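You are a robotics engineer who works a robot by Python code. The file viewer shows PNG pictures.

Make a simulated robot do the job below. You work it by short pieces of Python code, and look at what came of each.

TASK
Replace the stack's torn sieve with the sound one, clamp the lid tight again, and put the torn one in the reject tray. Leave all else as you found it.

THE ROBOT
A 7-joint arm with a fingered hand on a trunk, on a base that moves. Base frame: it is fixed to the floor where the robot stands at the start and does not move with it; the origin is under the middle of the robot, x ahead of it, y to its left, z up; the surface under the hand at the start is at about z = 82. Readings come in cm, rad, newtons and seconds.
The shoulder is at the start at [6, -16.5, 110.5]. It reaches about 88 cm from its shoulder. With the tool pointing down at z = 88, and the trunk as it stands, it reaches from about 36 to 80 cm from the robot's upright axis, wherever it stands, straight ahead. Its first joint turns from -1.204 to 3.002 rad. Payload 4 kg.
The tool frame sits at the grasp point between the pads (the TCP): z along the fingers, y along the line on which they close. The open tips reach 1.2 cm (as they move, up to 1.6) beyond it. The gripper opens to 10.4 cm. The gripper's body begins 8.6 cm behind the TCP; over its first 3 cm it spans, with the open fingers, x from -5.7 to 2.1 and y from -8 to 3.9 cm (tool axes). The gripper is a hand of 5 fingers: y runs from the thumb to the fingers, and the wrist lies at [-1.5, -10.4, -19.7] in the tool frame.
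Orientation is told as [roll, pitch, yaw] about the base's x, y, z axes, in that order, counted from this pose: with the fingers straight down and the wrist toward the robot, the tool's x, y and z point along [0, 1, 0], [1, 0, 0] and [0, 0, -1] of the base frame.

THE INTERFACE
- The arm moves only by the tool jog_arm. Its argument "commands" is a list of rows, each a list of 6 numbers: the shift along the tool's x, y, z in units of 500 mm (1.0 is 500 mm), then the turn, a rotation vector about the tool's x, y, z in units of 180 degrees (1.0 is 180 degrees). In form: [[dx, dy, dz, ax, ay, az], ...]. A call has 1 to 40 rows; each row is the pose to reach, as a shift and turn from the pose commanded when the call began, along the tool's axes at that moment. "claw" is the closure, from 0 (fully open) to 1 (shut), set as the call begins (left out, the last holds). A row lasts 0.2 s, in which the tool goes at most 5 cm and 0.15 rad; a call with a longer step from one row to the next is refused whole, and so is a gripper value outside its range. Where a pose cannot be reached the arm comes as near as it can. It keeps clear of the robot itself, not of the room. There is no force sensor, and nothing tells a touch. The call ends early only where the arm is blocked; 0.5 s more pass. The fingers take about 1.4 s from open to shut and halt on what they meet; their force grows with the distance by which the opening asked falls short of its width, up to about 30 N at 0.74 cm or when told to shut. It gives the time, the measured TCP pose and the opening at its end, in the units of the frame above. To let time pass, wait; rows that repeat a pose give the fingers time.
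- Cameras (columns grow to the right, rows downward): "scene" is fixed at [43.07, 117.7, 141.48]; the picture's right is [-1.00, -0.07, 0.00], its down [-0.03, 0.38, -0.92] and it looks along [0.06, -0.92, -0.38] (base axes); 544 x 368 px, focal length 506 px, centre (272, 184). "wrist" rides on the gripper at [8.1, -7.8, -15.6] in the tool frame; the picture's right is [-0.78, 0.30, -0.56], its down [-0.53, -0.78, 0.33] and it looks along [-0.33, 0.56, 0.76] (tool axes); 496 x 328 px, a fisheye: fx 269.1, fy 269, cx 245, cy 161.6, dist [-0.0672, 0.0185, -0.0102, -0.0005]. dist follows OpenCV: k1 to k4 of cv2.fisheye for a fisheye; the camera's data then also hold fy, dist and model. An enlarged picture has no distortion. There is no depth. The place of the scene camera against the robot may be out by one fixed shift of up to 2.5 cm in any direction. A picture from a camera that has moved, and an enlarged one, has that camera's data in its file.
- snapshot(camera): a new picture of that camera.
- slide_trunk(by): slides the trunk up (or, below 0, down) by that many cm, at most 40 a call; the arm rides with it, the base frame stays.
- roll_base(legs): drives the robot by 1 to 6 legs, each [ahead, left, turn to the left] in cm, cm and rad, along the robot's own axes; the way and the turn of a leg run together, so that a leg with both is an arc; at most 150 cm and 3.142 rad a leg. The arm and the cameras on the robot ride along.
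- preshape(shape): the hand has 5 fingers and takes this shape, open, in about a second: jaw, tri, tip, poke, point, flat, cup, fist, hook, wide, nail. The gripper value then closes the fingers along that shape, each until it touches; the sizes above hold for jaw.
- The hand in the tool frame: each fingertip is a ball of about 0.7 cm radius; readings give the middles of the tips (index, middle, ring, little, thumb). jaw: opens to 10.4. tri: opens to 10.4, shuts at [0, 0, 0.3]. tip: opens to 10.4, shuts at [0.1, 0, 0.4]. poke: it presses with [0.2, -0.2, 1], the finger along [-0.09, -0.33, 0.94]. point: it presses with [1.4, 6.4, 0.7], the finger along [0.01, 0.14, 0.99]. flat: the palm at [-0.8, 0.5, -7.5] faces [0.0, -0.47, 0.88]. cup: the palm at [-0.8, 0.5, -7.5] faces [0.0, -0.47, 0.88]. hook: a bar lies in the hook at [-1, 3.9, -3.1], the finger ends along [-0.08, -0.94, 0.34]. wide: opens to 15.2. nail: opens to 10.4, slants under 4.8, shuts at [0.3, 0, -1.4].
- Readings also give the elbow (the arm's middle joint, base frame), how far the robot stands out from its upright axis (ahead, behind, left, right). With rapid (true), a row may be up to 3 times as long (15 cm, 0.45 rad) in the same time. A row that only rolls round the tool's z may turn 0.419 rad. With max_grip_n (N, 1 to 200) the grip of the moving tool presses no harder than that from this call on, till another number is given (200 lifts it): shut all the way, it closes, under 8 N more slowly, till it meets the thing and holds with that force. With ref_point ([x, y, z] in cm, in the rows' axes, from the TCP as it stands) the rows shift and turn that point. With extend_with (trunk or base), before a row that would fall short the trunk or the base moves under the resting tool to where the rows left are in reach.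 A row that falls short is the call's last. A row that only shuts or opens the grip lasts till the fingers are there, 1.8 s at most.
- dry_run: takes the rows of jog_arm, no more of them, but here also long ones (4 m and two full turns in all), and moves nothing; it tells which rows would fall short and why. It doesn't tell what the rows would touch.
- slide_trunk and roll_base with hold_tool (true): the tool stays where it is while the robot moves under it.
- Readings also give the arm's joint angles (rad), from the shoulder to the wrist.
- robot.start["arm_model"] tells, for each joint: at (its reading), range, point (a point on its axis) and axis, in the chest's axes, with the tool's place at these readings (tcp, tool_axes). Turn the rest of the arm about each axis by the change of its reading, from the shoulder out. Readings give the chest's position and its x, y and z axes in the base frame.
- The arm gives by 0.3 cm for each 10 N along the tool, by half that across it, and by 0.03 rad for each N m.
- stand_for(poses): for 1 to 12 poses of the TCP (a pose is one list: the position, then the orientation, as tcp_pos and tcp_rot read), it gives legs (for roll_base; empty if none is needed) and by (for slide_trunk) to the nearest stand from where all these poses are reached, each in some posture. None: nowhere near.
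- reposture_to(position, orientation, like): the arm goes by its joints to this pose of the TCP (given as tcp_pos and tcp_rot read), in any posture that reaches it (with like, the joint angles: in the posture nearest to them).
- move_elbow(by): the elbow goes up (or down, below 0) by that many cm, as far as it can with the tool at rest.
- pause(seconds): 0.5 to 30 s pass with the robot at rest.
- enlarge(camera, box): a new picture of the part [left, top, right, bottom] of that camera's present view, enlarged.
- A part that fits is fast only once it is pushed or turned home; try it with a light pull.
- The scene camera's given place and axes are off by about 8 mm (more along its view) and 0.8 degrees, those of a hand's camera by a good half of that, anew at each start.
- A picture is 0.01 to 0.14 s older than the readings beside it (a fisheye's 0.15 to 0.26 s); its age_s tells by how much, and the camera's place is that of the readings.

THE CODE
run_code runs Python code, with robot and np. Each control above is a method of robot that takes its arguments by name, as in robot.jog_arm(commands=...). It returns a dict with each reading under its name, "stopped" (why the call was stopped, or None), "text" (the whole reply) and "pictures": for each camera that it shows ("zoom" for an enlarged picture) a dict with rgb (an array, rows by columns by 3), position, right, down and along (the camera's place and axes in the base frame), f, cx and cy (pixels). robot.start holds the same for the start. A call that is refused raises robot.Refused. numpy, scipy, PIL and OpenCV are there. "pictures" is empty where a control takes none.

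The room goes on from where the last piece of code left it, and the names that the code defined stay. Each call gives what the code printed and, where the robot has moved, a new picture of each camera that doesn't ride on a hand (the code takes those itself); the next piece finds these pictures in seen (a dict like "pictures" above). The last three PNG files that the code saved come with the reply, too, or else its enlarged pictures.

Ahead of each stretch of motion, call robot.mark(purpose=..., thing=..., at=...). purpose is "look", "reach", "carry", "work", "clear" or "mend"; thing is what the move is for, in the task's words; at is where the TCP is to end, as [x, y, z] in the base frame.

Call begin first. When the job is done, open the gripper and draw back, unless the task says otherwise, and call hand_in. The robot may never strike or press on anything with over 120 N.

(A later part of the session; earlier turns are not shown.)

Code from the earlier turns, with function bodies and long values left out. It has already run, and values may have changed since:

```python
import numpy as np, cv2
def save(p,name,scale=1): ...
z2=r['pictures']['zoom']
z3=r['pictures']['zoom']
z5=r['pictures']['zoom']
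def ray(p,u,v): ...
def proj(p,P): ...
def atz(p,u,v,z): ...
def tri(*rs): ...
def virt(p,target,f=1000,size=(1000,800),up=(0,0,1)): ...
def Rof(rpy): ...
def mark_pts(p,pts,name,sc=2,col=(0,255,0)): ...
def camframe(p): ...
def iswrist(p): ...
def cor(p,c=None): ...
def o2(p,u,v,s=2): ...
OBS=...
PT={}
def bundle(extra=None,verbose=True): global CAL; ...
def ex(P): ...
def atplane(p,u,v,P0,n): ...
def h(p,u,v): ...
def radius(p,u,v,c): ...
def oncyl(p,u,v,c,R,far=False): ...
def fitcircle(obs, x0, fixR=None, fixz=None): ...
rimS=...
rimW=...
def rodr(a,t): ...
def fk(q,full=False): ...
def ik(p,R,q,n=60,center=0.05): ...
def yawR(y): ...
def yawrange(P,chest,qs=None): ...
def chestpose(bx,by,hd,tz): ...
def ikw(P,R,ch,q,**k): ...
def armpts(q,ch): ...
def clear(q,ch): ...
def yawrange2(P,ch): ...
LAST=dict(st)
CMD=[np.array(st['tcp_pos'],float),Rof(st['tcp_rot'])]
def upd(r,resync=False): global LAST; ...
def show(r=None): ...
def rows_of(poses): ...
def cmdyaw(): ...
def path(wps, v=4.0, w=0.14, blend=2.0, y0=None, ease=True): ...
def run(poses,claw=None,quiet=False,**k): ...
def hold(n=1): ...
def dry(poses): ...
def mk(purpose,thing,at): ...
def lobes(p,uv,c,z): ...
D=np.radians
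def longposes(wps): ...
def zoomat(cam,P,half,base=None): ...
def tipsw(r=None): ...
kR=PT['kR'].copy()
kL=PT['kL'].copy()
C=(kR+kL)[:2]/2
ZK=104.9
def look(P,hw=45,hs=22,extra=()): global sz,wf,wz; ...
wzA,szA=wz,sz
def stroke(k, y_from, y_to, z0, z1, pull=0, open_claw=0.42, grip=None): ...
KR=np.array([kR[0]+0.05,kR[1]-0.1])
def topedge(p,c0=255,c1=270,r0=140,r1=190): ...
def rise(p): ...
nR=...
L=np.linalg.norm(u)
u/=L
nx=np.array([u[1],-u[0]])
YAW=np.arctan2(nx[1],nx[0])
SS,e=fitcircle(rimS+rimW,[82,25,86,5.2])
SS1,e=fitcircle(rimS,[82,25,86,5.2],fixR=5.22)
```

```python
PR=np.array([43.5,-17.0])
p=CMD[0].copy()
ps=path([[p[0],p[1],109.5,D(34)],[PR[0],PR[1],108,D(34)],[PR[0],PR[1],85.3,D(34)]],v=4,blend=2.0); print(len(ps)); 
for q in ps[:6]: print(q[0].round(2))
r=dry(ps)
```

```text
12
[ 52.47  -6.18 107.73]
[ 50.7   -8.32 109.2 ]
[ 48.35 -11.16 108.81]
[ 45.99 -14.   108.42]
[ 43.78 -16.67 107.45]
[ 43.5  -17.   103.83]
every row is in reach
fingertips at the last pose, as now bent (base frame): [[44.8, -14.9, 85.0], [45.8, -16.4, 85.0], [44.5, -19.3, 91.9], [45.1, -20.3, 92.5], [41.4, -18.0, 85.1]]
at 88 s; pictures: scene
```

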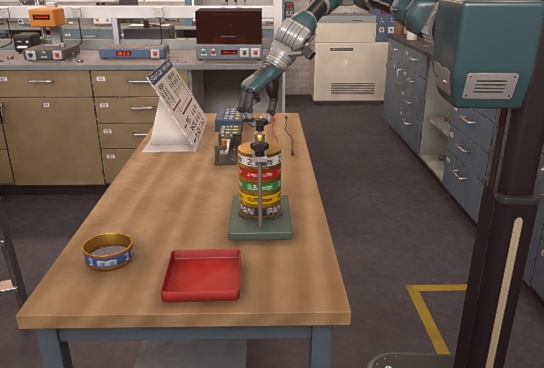

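```python
mk('carry','right clamp knob',[*PR,84.3])
ps=[(p+[0,0,0.8],CMD[1].copy())]+ps
run(ps)
look([*PR,84],extra=[[*PR,81.9]])
```

```text
t 91.2 stop None tcp [43.61, -16.9, 85.13] rot [0.0, 0.001, 0.595] w 2.75 | err [ 0.11  0.1  -0.17] [-0.001  0.001  0.002]
   q [1.288, 1.115, -2.037, 2.025, -2.686, 0.504, -2.18] elbow [21.87, -46.27, 122.88] chest [0.18, -0.33, 128.33] base [0.27, -0.02, 0.0]
   tips [[0.91, 2.24, 0.43], [-0.83, 2.18, 0.47], [-2.49, -0.55, -6.51], [-3.67, -0.63, -7.1], [-0.02, -2.39, 0.18]]
at 91 s; pictures: scene, b.png, c.png
```

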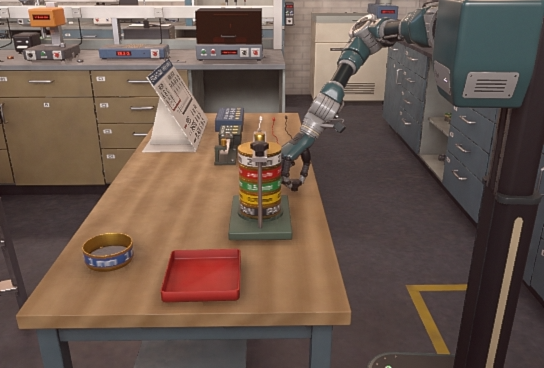

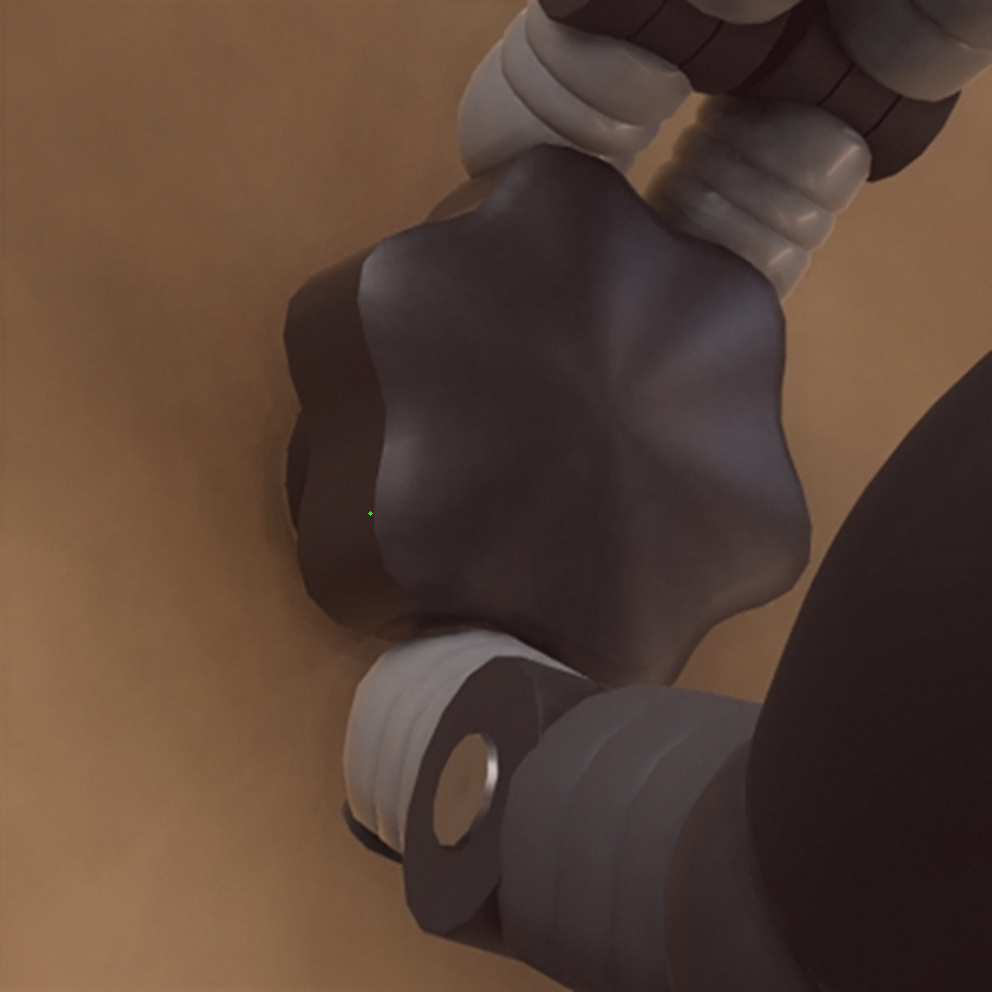

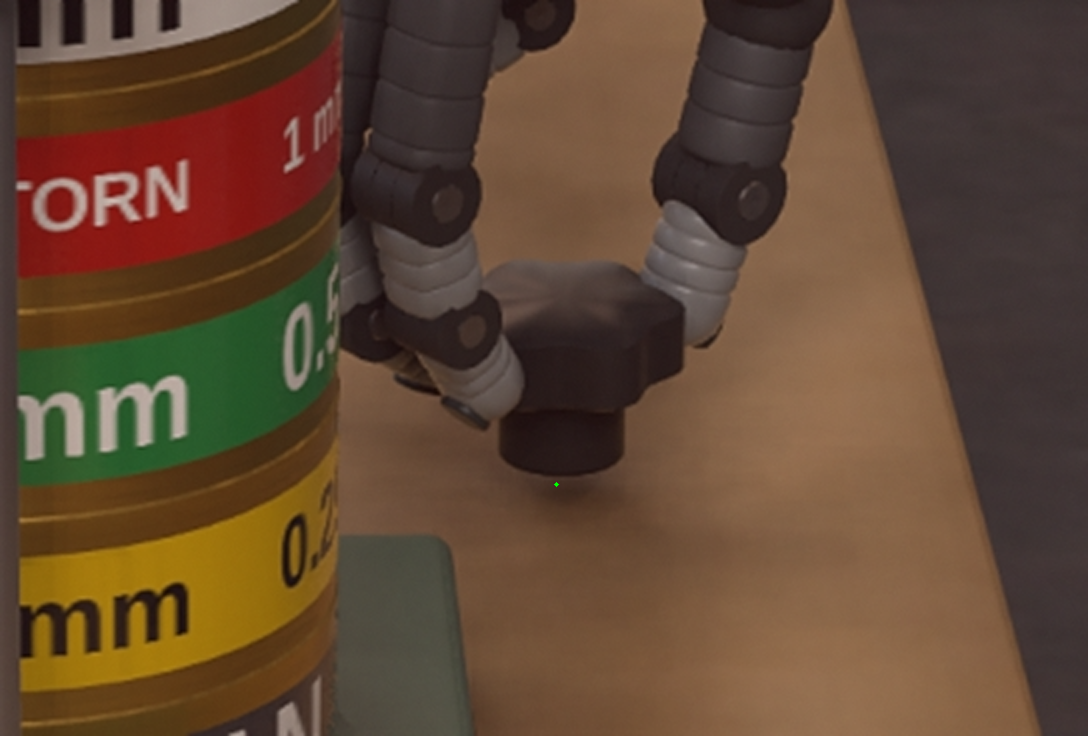

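```python
szp=sz
run(path([[*PR,84.3,D(34)]],v=0.6,ease=False))
look([*PR,84],extra=[[*PR,81.9]])
```

```text
t 92.1 stop None tcp [43.69, -16.88, 84.56] rot [-0.002, -0.002, 0.596] w 2.76 | err [0.19 0.12 0.26] [-0.001 -0.003  0.003]
   q [1.264, 1.107, -2.026, 2.005, -2.709, 0.496, -2.166] elbow [21.68, -46.33, 122.65] chest [0.12, -0.36, 128.51] base [0.27, -0.02, 0.0]
   tips [[0.91, 2.24, 0.43], [-0.83, 2.18, 0.47], [-2.64, -0.52, -6.53], [-3.67, -0.63, -7.1], [-0.02, -2.39, 0.18]]
at 92 s; pictures: scene, b.png, c.png
```

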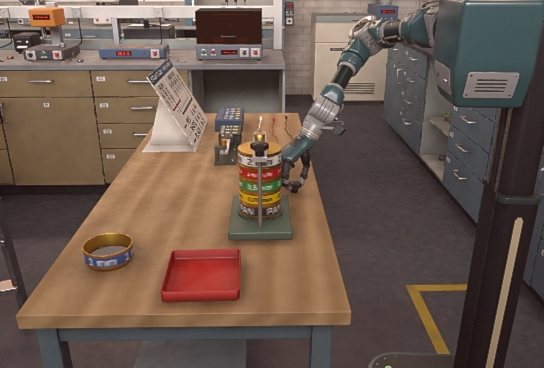

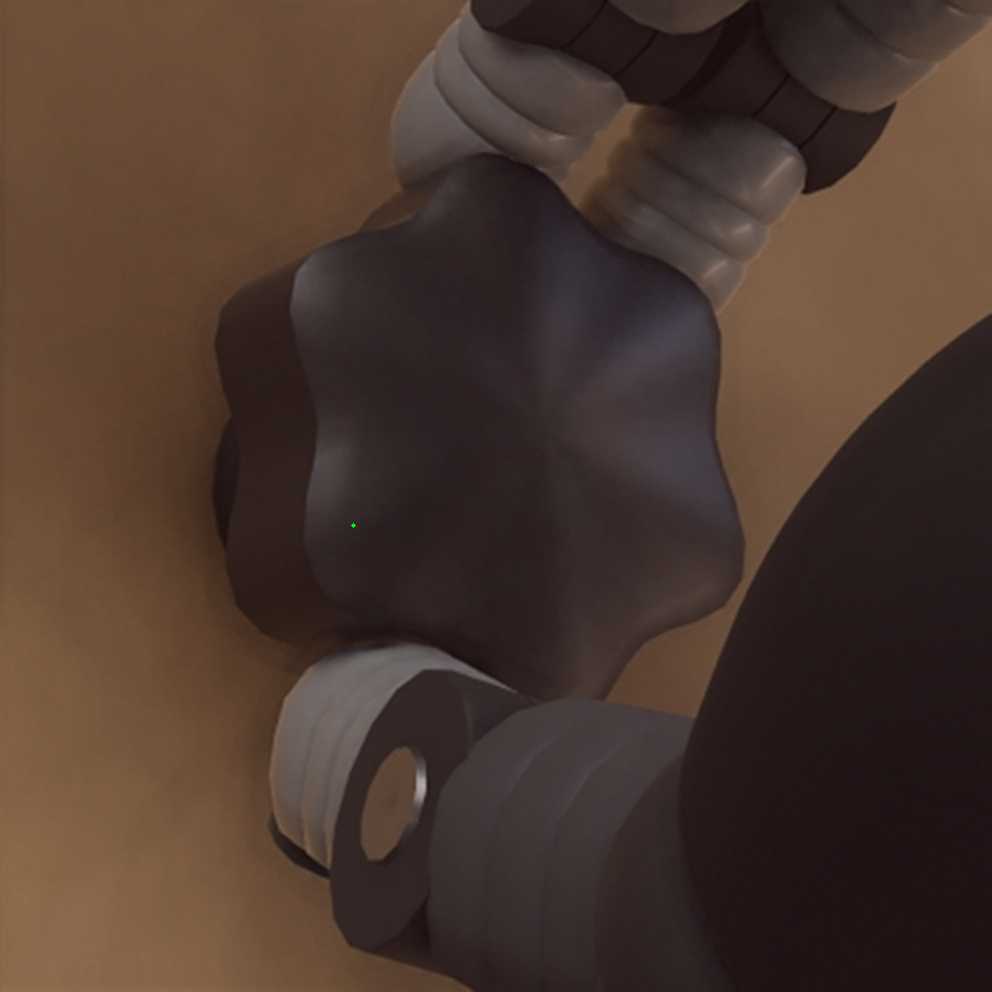

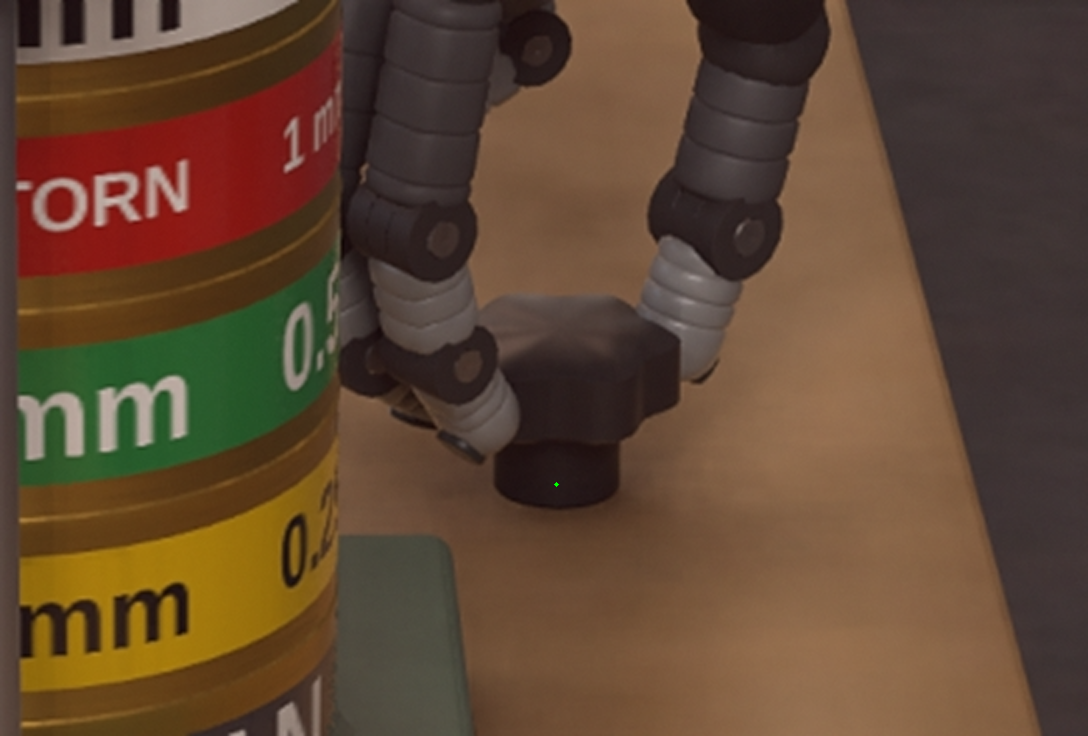

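```python
ZT=82.15
mk('clear','right clamp knob',[*PR,92])
run(hold(1),claw=0.40,quiet=True)
mk('reach','left clamp knob',[kL[0],kL[1],104.9])
ps=path([[*PR,92,D(34)],[45,-14,110,D(-20)],[kL[0]-0.02,kL[1]-0.1,110,D(-146)]],v=4.2,w=0.145,blend=2.5); print(len(ps))
run(ps)
look(kL,hw=40,extra=[kL,PT['bL1']]); y6=wz; w2=wf
y7=zoomat('scene',[48,-12,93],62); mark_pts(cor(y7),[[*PR,82.15]],'a.png')
```

```text
25
t 100.1 stop None tcp [51.01, 10.9, 110.08] rot [0.002, 0.002, -2.546] w 6.22 | err [-0.22  0.12  0.08] [-0.001 -0.003  0.002]
   q [1.794, -0.26, -2.028, 0.754, -0.834, 2.005, 0.349] elbow [37.62, -5.91, 134.69] chest [0.42, -0.09, 128.32] base [0.27, -0.02, 0.0]
   tips [[0.84, 3.8, 0.37], [-0.85, 3.82, 0.37], [-2.55, -0.66, -5.58], [-3.65, -0.81, -6.18], [-0.11, -4.04, 0.32]]
at 100 s; pictures: scene, b.png, c.png, a.png
```

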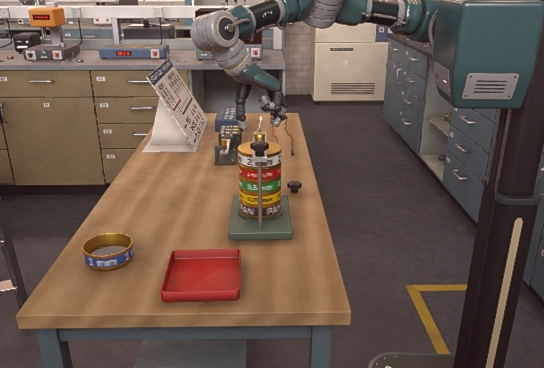

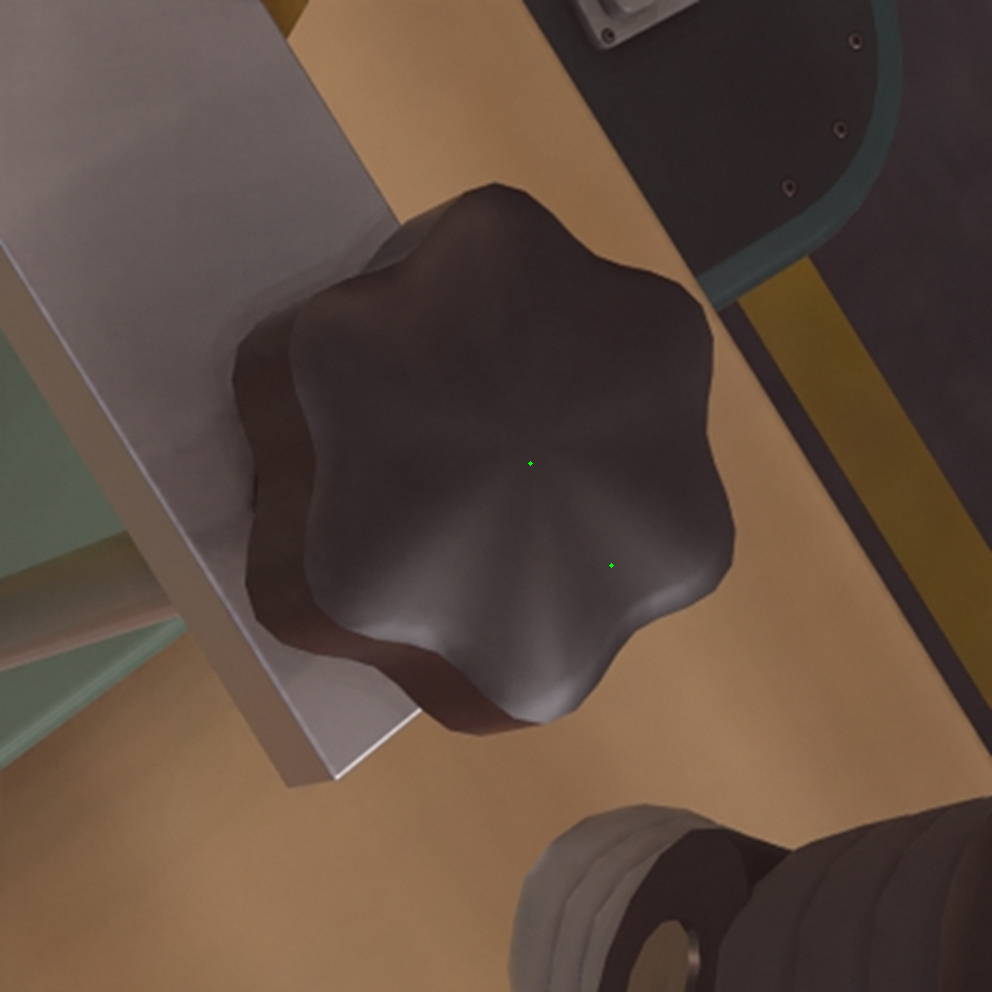

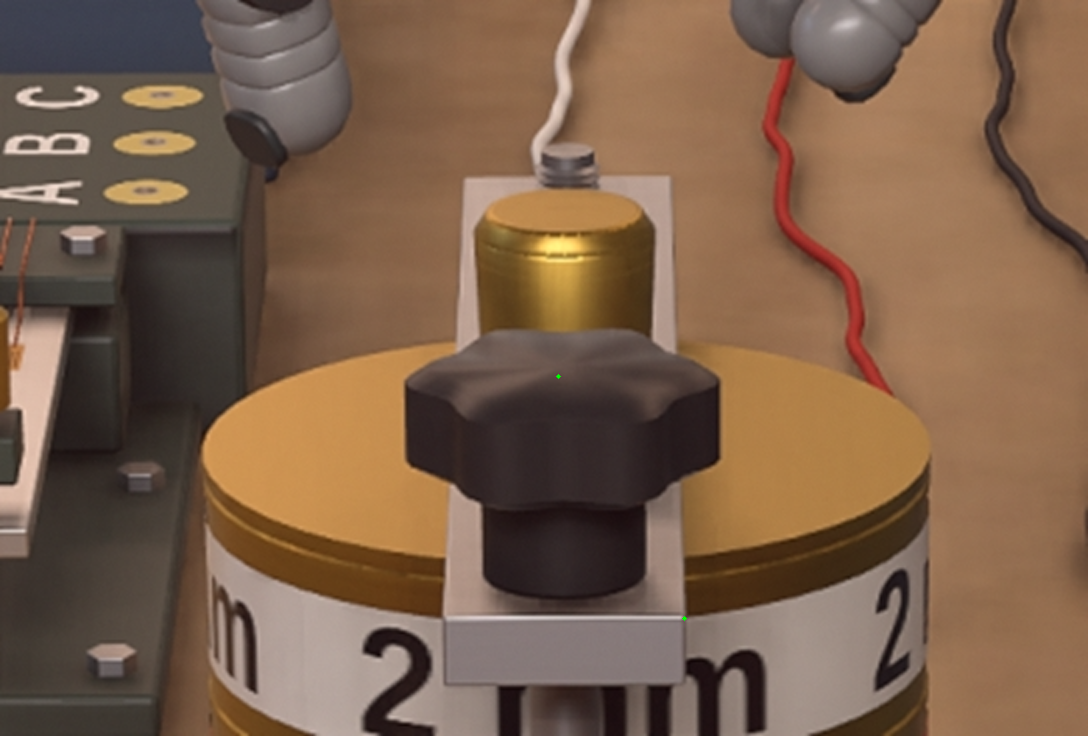

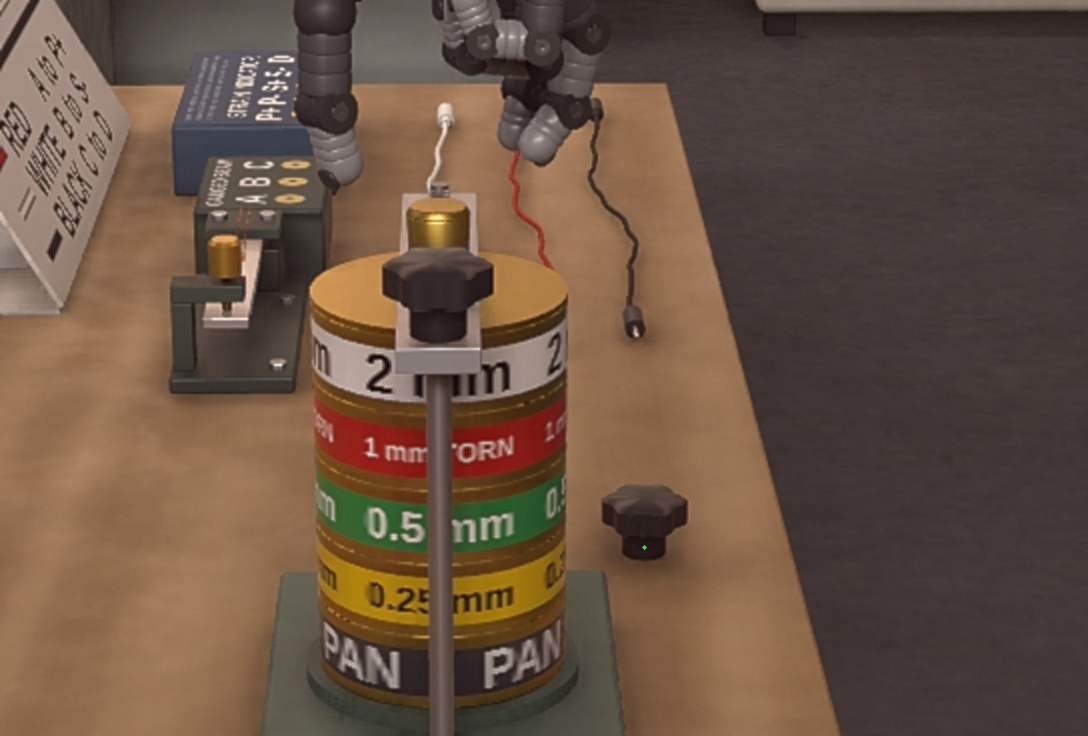

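```python
szL0=sz
OBS['kL'].append(o2(y6,527,440,6)); OBS['bL2']=[o2(y6,336,777,2),o2(szL0,445,615,2)]
y8=zoomat('wrist',[*kR[:2],103],16,w2); mark_pts(cor(y8),[[*kR[:2],102.65],[*kR[:2],103.3],PT['bR1'],PT['bR2']],'a.png')
y9=zoomat('wrist',PT['lid'],25,w2); mark_pts(cor(y9),[PT['lid']],'b.png')
```

```text
at 100 s; pictures: a.png, b.png
```

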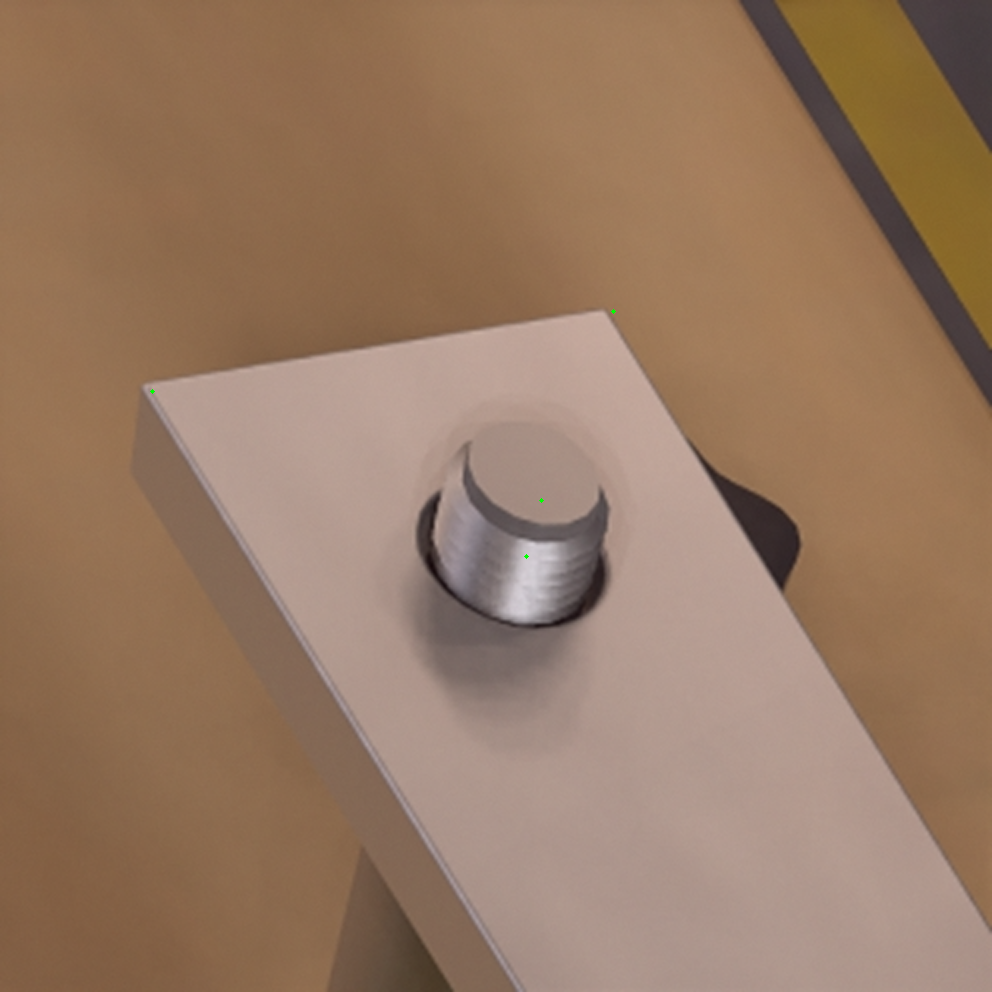

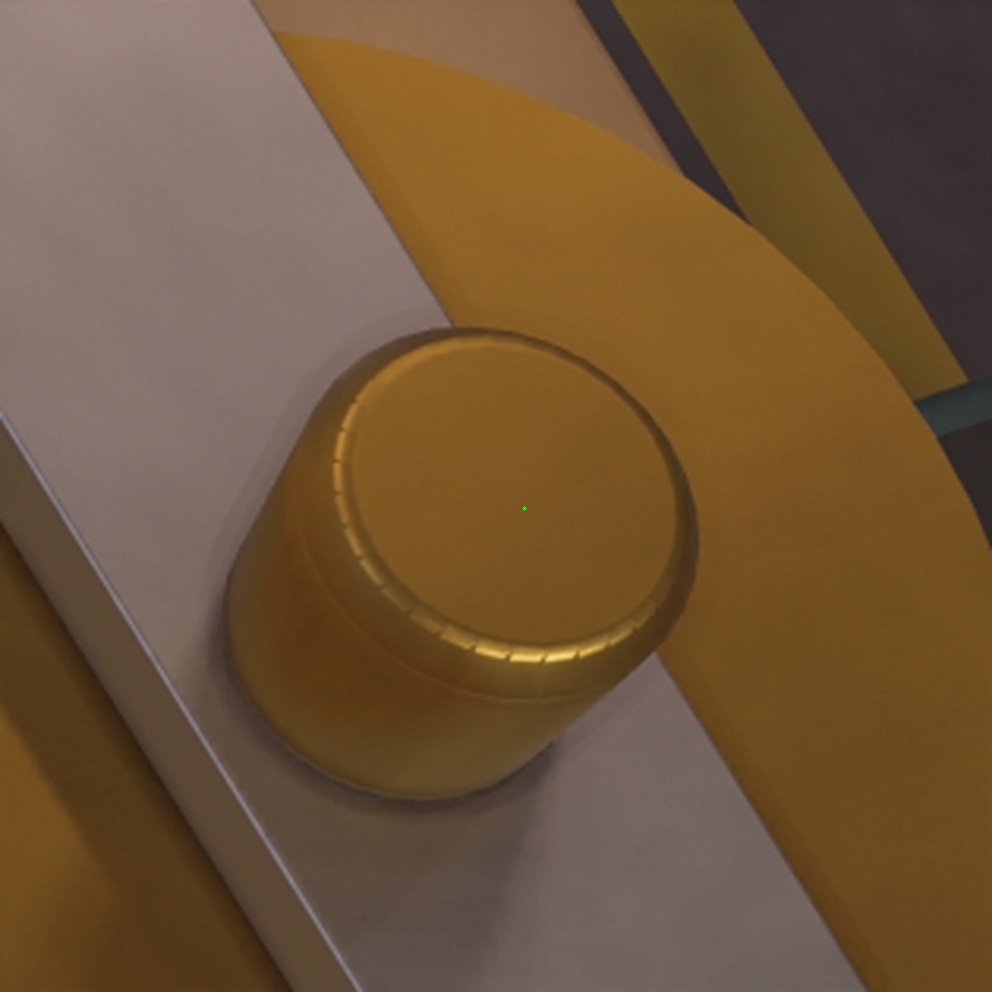

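```python
OBS['lid'].append(o2(y9,514,496,8)); OBS['bR2'].append(o2(y8,145,386,6)); OBS['bR1'].append(o2(y8,606,311,6))
OBS['pR']=[o2(y8,535,474,4),o2(szL0,567,150,2)]
def ex2(P): return np.concatenate([ex(P),(P['pR']-P['kR'])[:2]/0.05])
bundle(ex2)
kR=PT['kR'].copy();kL=PT['kL'].copy();C=(kR+kL)[:2]/2
print(lobes(y6,[(495,184),(703,303),(728,570),(548,722),(315,605),(295,325)],PT['kL'],105.2))
KL=np.array([kL[0]+0.08,kL[1]-0.1])
run(path([[*KL,ZK,D(-146)]],v=3))
run(hold(1),claw=1.0)
look(kL,extra=[kL]); szLA=sz
```

```text
kR [ 52.46  -6.1  105.48] [0.04 0.04 0.09] [0.03, 0.03, 0.04]
kL [ 51.2   10.73 105.5 ] [0.06 0.06 0.09] [0.12, 0.11, 0.06]
lid [ 51.84   2.34 105.12] [0.04 0.04 0.08] [0.02, 0.0, 0.01, 0.02]
bR1 [ 51.03  -7.89 102.64] [0.04 0.03 0.08] [0.01, 0.01, 0.02]
bR2 [ 54.16  -7.61 102.65] [0.03 0.03 0.08] [0.04, 0.03, 0.03, 0.02]
bL1 [ 49.5   12.33 102.65] [0.08 0.09 0.09] [0.01, 0.01]
tabc [93.62 43.7  81.75] [0.33 0.34 0.33] [0.13, 0.13]
base1 [45.33 -8.96 84.36] [0.1  0.1  0.21] [0.04, 0.08, 0.07]
base2 [59.95 -7.82 84.37] [0.09 0.1  0.21] [0.02, 0.03, 0.04]
tr1 [67.83 38.24 84.57] [0.2  0.26 0.21] [0.14, 0.14]
tr2 [53.28 36.6  84.56] [0.21 0.26 0.22] [0.17, 0.17]
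tr3 [69.45 23.04 84.6 ] [0.19 0.23 0.22] [0.02, 0.02]
bL2 [ 52.62  12.5  102.7 ] [0.06 0.04 0.12] [0.01, 0.01]
pR [ 52.47  -6.1  103.56] [0.04 0.05 0.1 ] [0.0, 0.0]
cal [ 0.6154  1.0446  0.6049 -0.0018  0.011   0.002  -0.0938 -0.2473 -0.9278  0.0011 -0.0065 -0.002 ] cost 13.12823820277093 120
[(2, np.float64(2.12)), (4, np.float64(2.22)), (5, np.float64(2.15)), (8, np.float64(2.06)), (5, np.float64(2.01)), (3, np.float64(2.01))]
t 101.3 stop None tcp [51.36, 10.67, 104.85] rot [0.002, 0.001, -2.544] w 6.22 | err [ 0.08  0.04 -0.05] [-0.001 -0.002  0.004]
   q [1.63, -0.241, -1.894, 0.738, -1.056, 1.993, 0.375] elbow [38.7, -6.79, 129.75] chest [0.46, 0.05, 128.74] base [0.27, -0.02, 0.0]
   tips [[0.84, 3.8, 0.37], [-0.85, 3.82, 0.37], [-2.55, -0.66, -5.58], [-3.65, -0.81, -6.18], [-0.11, -4.04, 0.32]]
t 103.3 stop None tcp [51.35, 10.66, 104.87] rot [0.002, 0.001, -2.544] w 2.92 | err [ 0.07  0.03 -0.03] [-0.001 -0.002  0.004]
   q [1.63, -0.241, -1.895, 0.738, -1.056, 1.995, 0.375] elbow [38.7, -6.79, 129.75] chest [0.45, 0.04, 128.74] base [0.27, -0.02, 0.0]
   tips [[0.91, 2.17, 0.4], [-0.99, 2.34, 0.4], [-2.52, -0.72, -6.0], [-3.62, -0.79, -6.56], [0.04, -2.36, 0.32]]
at 103 s; pictures: scene, b.png, c.png
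```

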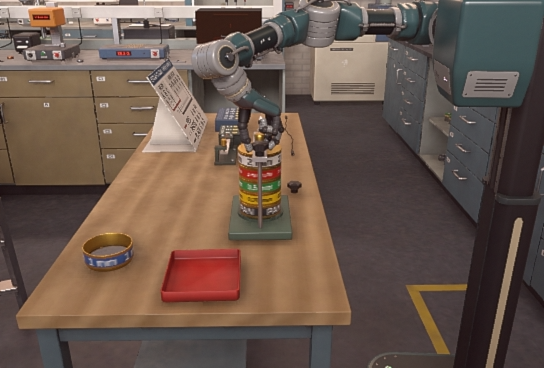

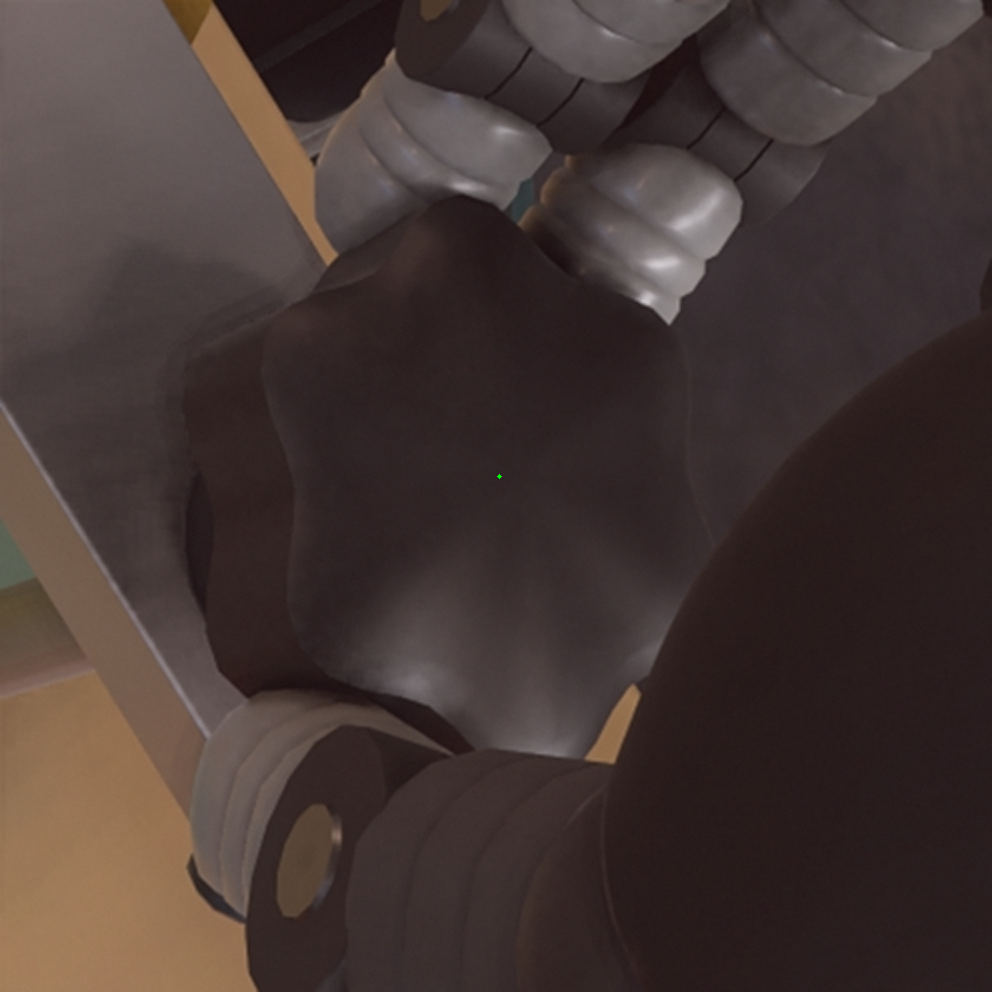

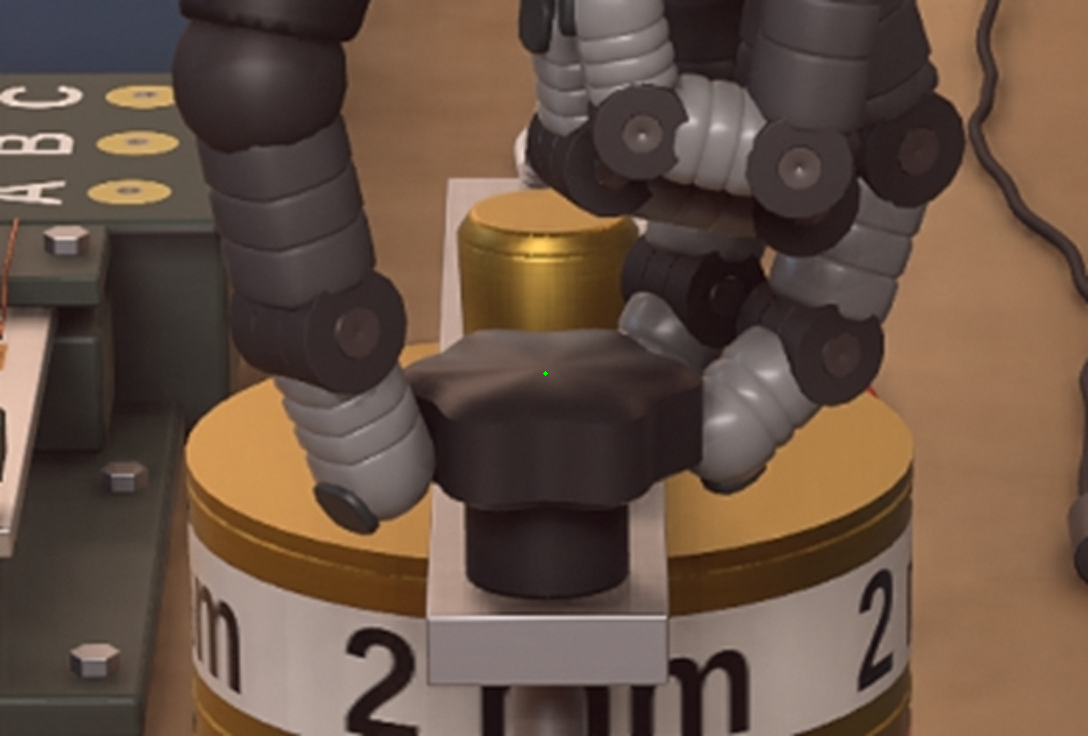

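```python
def edgeL(p):
    g=p['rgb'][255:304,268:279].astype(float).mean((1,2)); d=np.diff(g); i=np.argmax(d); lo=max(0,i-2); ww=np.maximum(d[lo:i+3],0); return 255+(ww*np.arange(lo,lo+len(ww))).sum()/ww.sum()
def riseL(p): return round((edgeL(szLA)-edgeL(p))/(szLA['f']/112.6*0.95),3)
KL=np.array([kL[0],kL[1]-0.08])
mk('work','left clamp knob',[*KL,ZK])
run(path([[*KL,ZK+0.07,D(34)]],w=0.27)); nL=1
look(kL,extra=[kL]); print(nL,riseL(sz))
if 0.03<riseL(sz)<0.12:
  for i in range(3):
    stroke(KL,D(-146),D(34),ZK+0.075*nL,ZK+0.075*(nL+1)); nL+=1
    look(kL,extra=[kL]); rs=riseL(sz); print(nL,rs,0.074*nL)
    if abs(rs-0.074*nL)>0.05 or LAST['stopped']: break
```

```text
t 106.6 stop None tcp [50.97, 10.99, 104.93] rot [-0.005, -0.008, 0.602] w 2.79 | err [-0.23  0.34 -0.04] [ 0.    -0.009  0.009]
   q [1.728, 0.367, -1.854, 1.883, -2.114, 0.963, -1.988] elbow [38.16, -26.97, 132.96] chest [0.51, -0.02, 128.19] base [0.26, -0.02, 0.0]
   tips [[0.91, 2.17, 0.4], [-0.99, 2.34, 0.4], [-2.53, -0.43, -6.52], [-3.72, -0.62, -7.03], [0.11, -2.44, 0.32]]
1 0.074
t 116.8 stop None tcp [51.12, 10.97, 105.14] rot [-0.01, -0.005, 0.598] w 2.52 | err [-0.08  0.32  0.09] [-0.005 -0.01   0.005]
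   q [1.719, 0.365, -1.852, 1.881, -2.126, 0.97, -1.986] elbow [38.3, -26.73, 133.0] chest [0.45, 0.03, 128.79] base [0.27, -0.01, 0.0]
   tips [[0.86, 2.12, 0.49], [-0.98, 2.11, 0.44], [-2.6, -0.54, -6.58], [-3.72, -0.53, -7.08], [0.13, -2.42, 0.28]]
2 0.132 0.148
t 127.1 stop None tcp [51.02, 10.97, 105.23] rot [-0.005, -0.003, 0.601] w 2.49 | err [-0.18  0.32  0.11] [-0.002 -0.005  0.008]
   q [1.731, 0.368, -1.848, 1.881, -2.101, 0.967, -1.998] elbow [38.04, -26.61, 132.77] chest [0.42, 0.03, 128.3] base [0.27, -0.01, 0.0]
   tips [[1.04, 2.08, 0.48], [-1.04, 2.21, 0.37], [-2.5, -0.46, -6.59], [-3.71, -0.58, -7.0], [0.19, -2.42, 0.26]]
3 0.146 0.22199999999999998
at 127 s; pictures: scene, b.png, c.png
```

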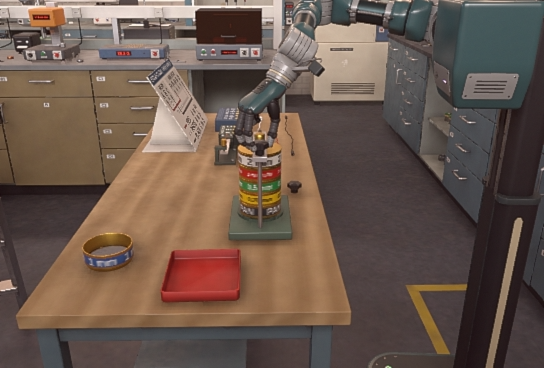

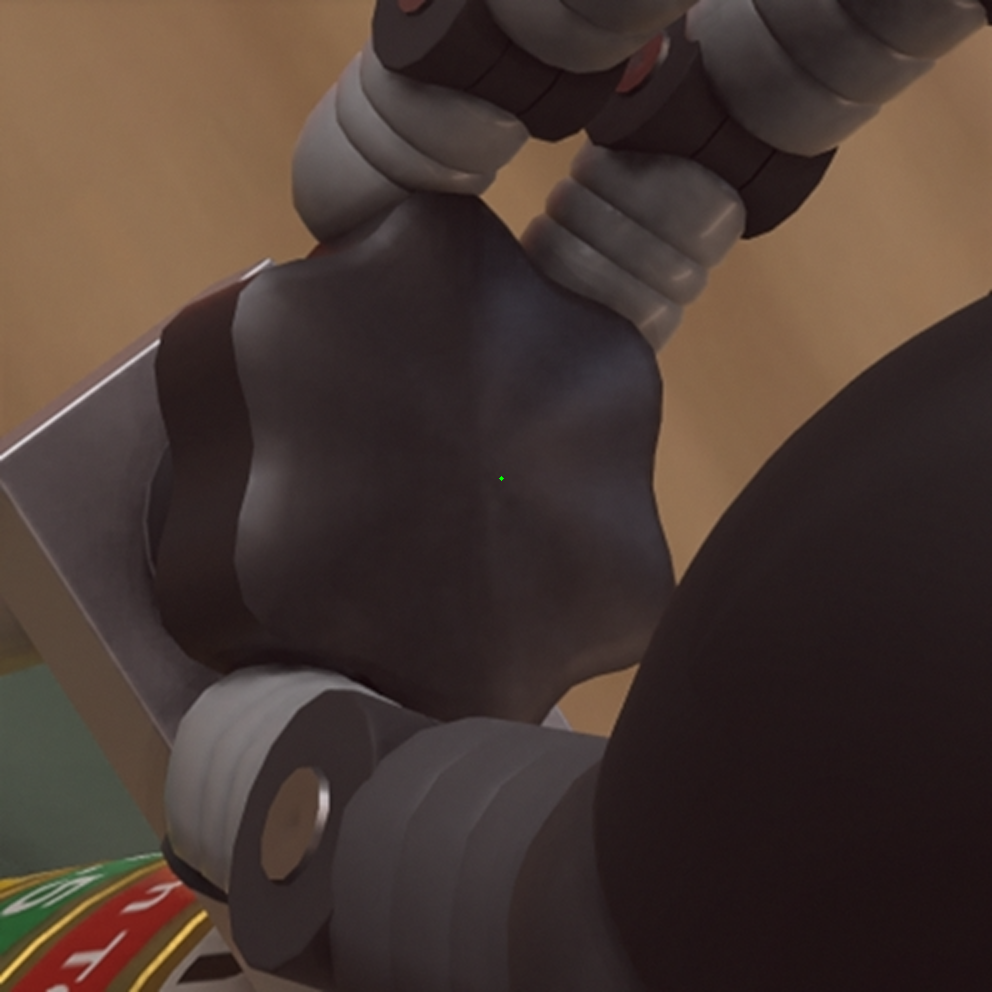

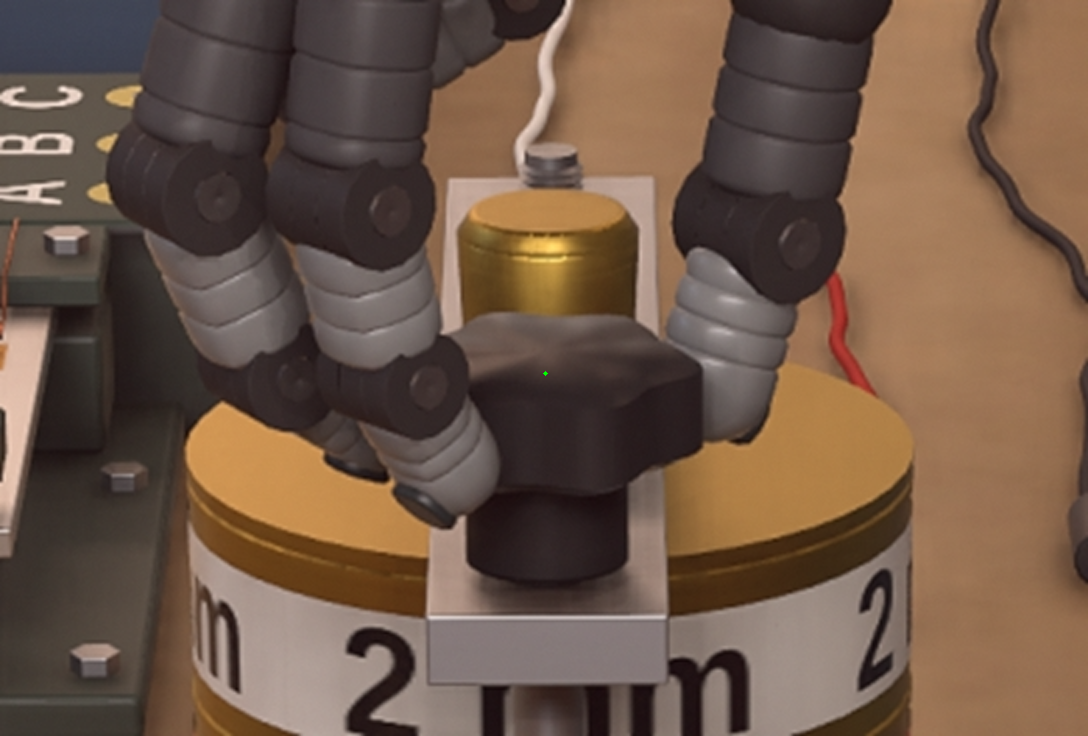

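```python
def edgeL(p):
    g=p['rgb'][132:170,252:268,0].astype(float).mean(1)-p['rgb'][132:170,252:268,2].astype(float).mean(1); d=np.diff(g); i=np.argmin(d); lo=max(0,i-2); ww=np.maximum(-d[lo:i+3],0); return 132+(ww*np.arange(lo,lo+len(ww))).sum()/ww.sum()
print(riseL(sz))
KL=np.array([51.18,10.75])
for i in range(5):
    stroke(KL,D(-146),D(34),ZK+0.075*nL-0.05,ZK+0.075*(nL+1)-0.05); nL+=1
    look(kL,extra=[kL]); rs=riseL(sz); print(nL,rs,0.074*nL)
    if abs(rs-0.074*nL)>0.06 or LAST['stopped']: break
```

```text
0.249
t 137.4 stop None tcp [51.09, 10.95, 105.27] rot [-0.009, -0.007, 0.602] w 2.71 | err [-0.09  0.2   0.12] [-0.004 -0.011  0.009]
   q [1.688, 0.365, -1.857, 1.878, -2.162, 0.965, -1.977] elbow [38.17, -26.84, 133.38] chest [0.42, -0.13, 130.05] base [0.27, -0.02, 0.0]
   tips [[0.93, 2.2, 0.41], [-0.87, 2.21, 0.37], [-2.54, -0.55, -6.61], [-3.86, -0.43, -7.12], [0.08, -2.44, 0.39]]
4 0.323 0.296
t 147.2 stop None tcp [51.14, 10.88, 105.26] rot [-0.004, -0.002, 0.591] w 2.79 | err [-0.04  0.13  0.03] [-0.002 -0.004 -0.002]
   q [1.703, 0.36, -1.852, 1.871, -2.133, 0.969, -1.981] elbow [38.41, -26.54, 133.64] chest [0.3, -0.16, 129.52] base [0.27, -0.02, 0.0]
   tips [[0.89, 2.16, 0.4], [-1.05, 2.14, 0.44], [-2.51, -0.38, -6.7], [-3.71, -0.53, -7.04], [0.11, -2.41, 0.28]]
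5 0.399 0.37
t 156.9 stop None tcp [51.12, 10.9, 105.44] rot [-0.003, -0.003, 0.6] w 2.7 | err [-0.06  0.15  0.14] [-0.001 -0.004  0.007]
   q [1.724, 0.363, -1.874, 1.88, -2.129, 0.946, -1.974] elbow [38.23, -26.66, 133.94] chest [0.44, -0.06, 129.53] base [0.28, -0.01, 0.0]
   tips [[0.81, 2.22, 0.43], [-0.99, 2.12, 0.37], [-2.48, -0.48, -6.49], [-3.63, -0.58, -7.02], [0.12, -2.52, 0.34]]
6 0.48 0.44399999999999995
t 167.0 stop None tcp [50.95, 10.75, 105.46] rot [-0.005, -0.006, 0.597] w 2.86 | err [-0.23  0.    0.08] [-0.001 -0.008  0.004]
   q [1.716, 0.365, -1.862, 1.881, -2.135, 0.956, -1.974] elbow [38.4, -26.65, 133.61] chest [0.44, -0.06, 129.52] base [0.27, -0.02, 0.0]
   tips [[1.0, 2.26, 0.36], [-0.9, 2.1, 0.4], [-2.52, -0.38, -6.63], [-3.68, -0.53, -7.1], [0.18, -2.32, 0.34]]
7 0.561 0.518
t 177.4 stop None tcp [51.15, 10.73, 105.57] rot [-0.009, -0.004, 0.594] w 2.62 | err [-0.03 -0.02  0.12] [-0.005 -0.008  0.001]
   q [1.698, 0.361, -1.852, 1.871, -2.14, 0.972, -1.984] elbow [38.4, -26.8, 133.49] chest [0.32, -0.23, 130.12] base [0.27, -0.02, 0.0]
   tips [[0.95, 2.21, 0.37], [-0.91, 2.22, 0.32], [-2.55, -0.52, -6.47], [-3.7, -0.53, -7.11], [0.18, -2.39, 0.28]]
8 0.63 0.592
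at 177 s; pictures: scene, b.png, c.png
```

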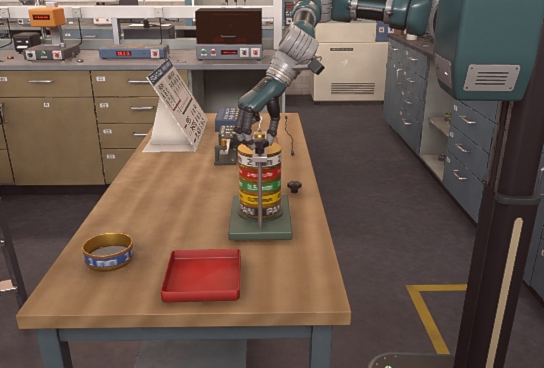

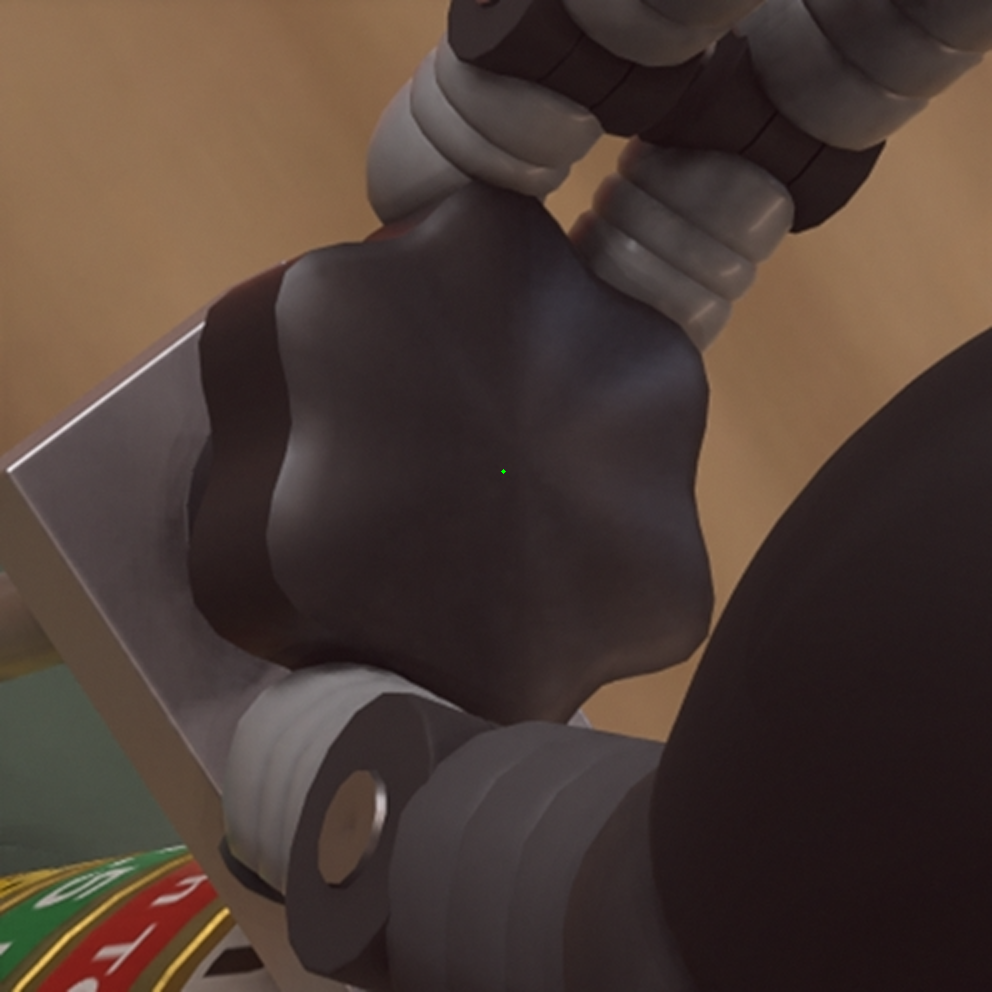

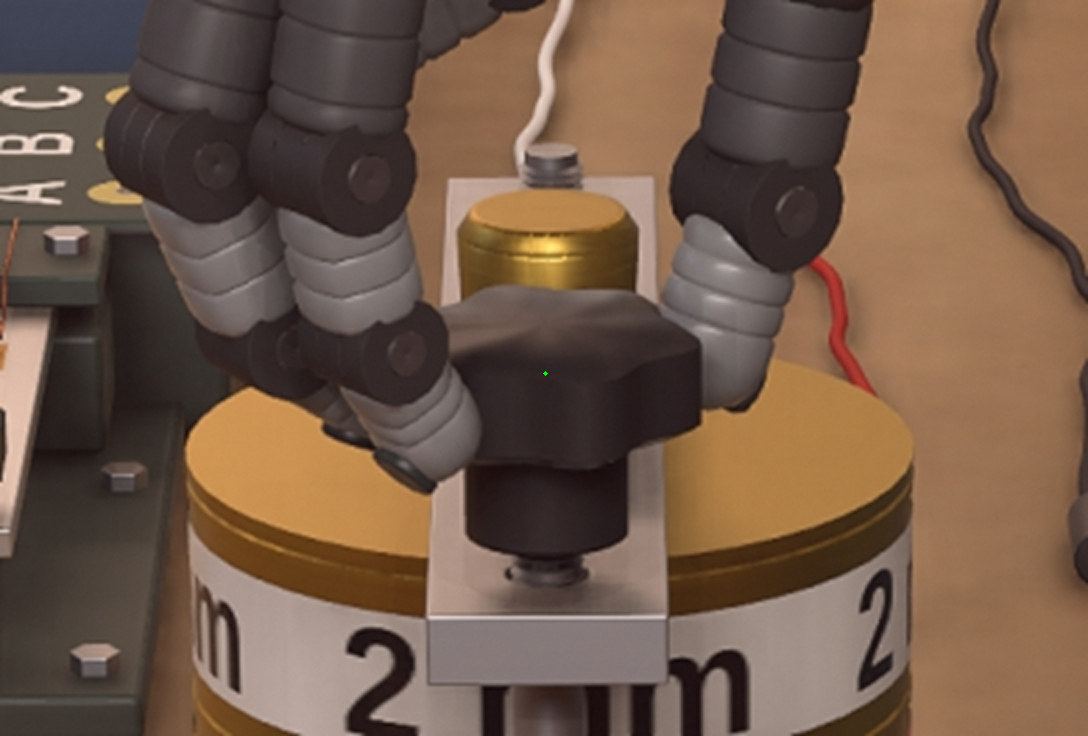

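```python
szL8=sz
stroke(KL,D(-146),D(34),ZK+0.075*nL-0.05,ZK+0.075*(nL+1)-0.05,pull=0.35); nL+=1
look(kL,extra=[kL]); rs=riseL(sz); print(nL,rs,0.074*nL)
```

```text
t 188.7 stop None tcp [51.13, 10.8, 105.89] rot [0.002, 0.001, 0.595] w 2.51 | err [-0.05  0.05  0.02] [0.001 0.002 0.002]
   q [1.733, 0.356, -1.878, 1.871, -2.114, 0.942, -1.97] elbow [38.07, -26.75, 134.49] chest [0.29, -0.02, 129.79] base [0.27, -0.02, 0.0]
   tips [[0.98, 2.15, 0.4], [-0.81, 2.12, 0.5], [-2.5, -0.39, -6.47], [-3.66, -0.51, -7.11], [0.0, -2.4, 0.3]]
9 0.899 0.6659999999999999
at 189 s; pictures: scene, b.png, c.png
```

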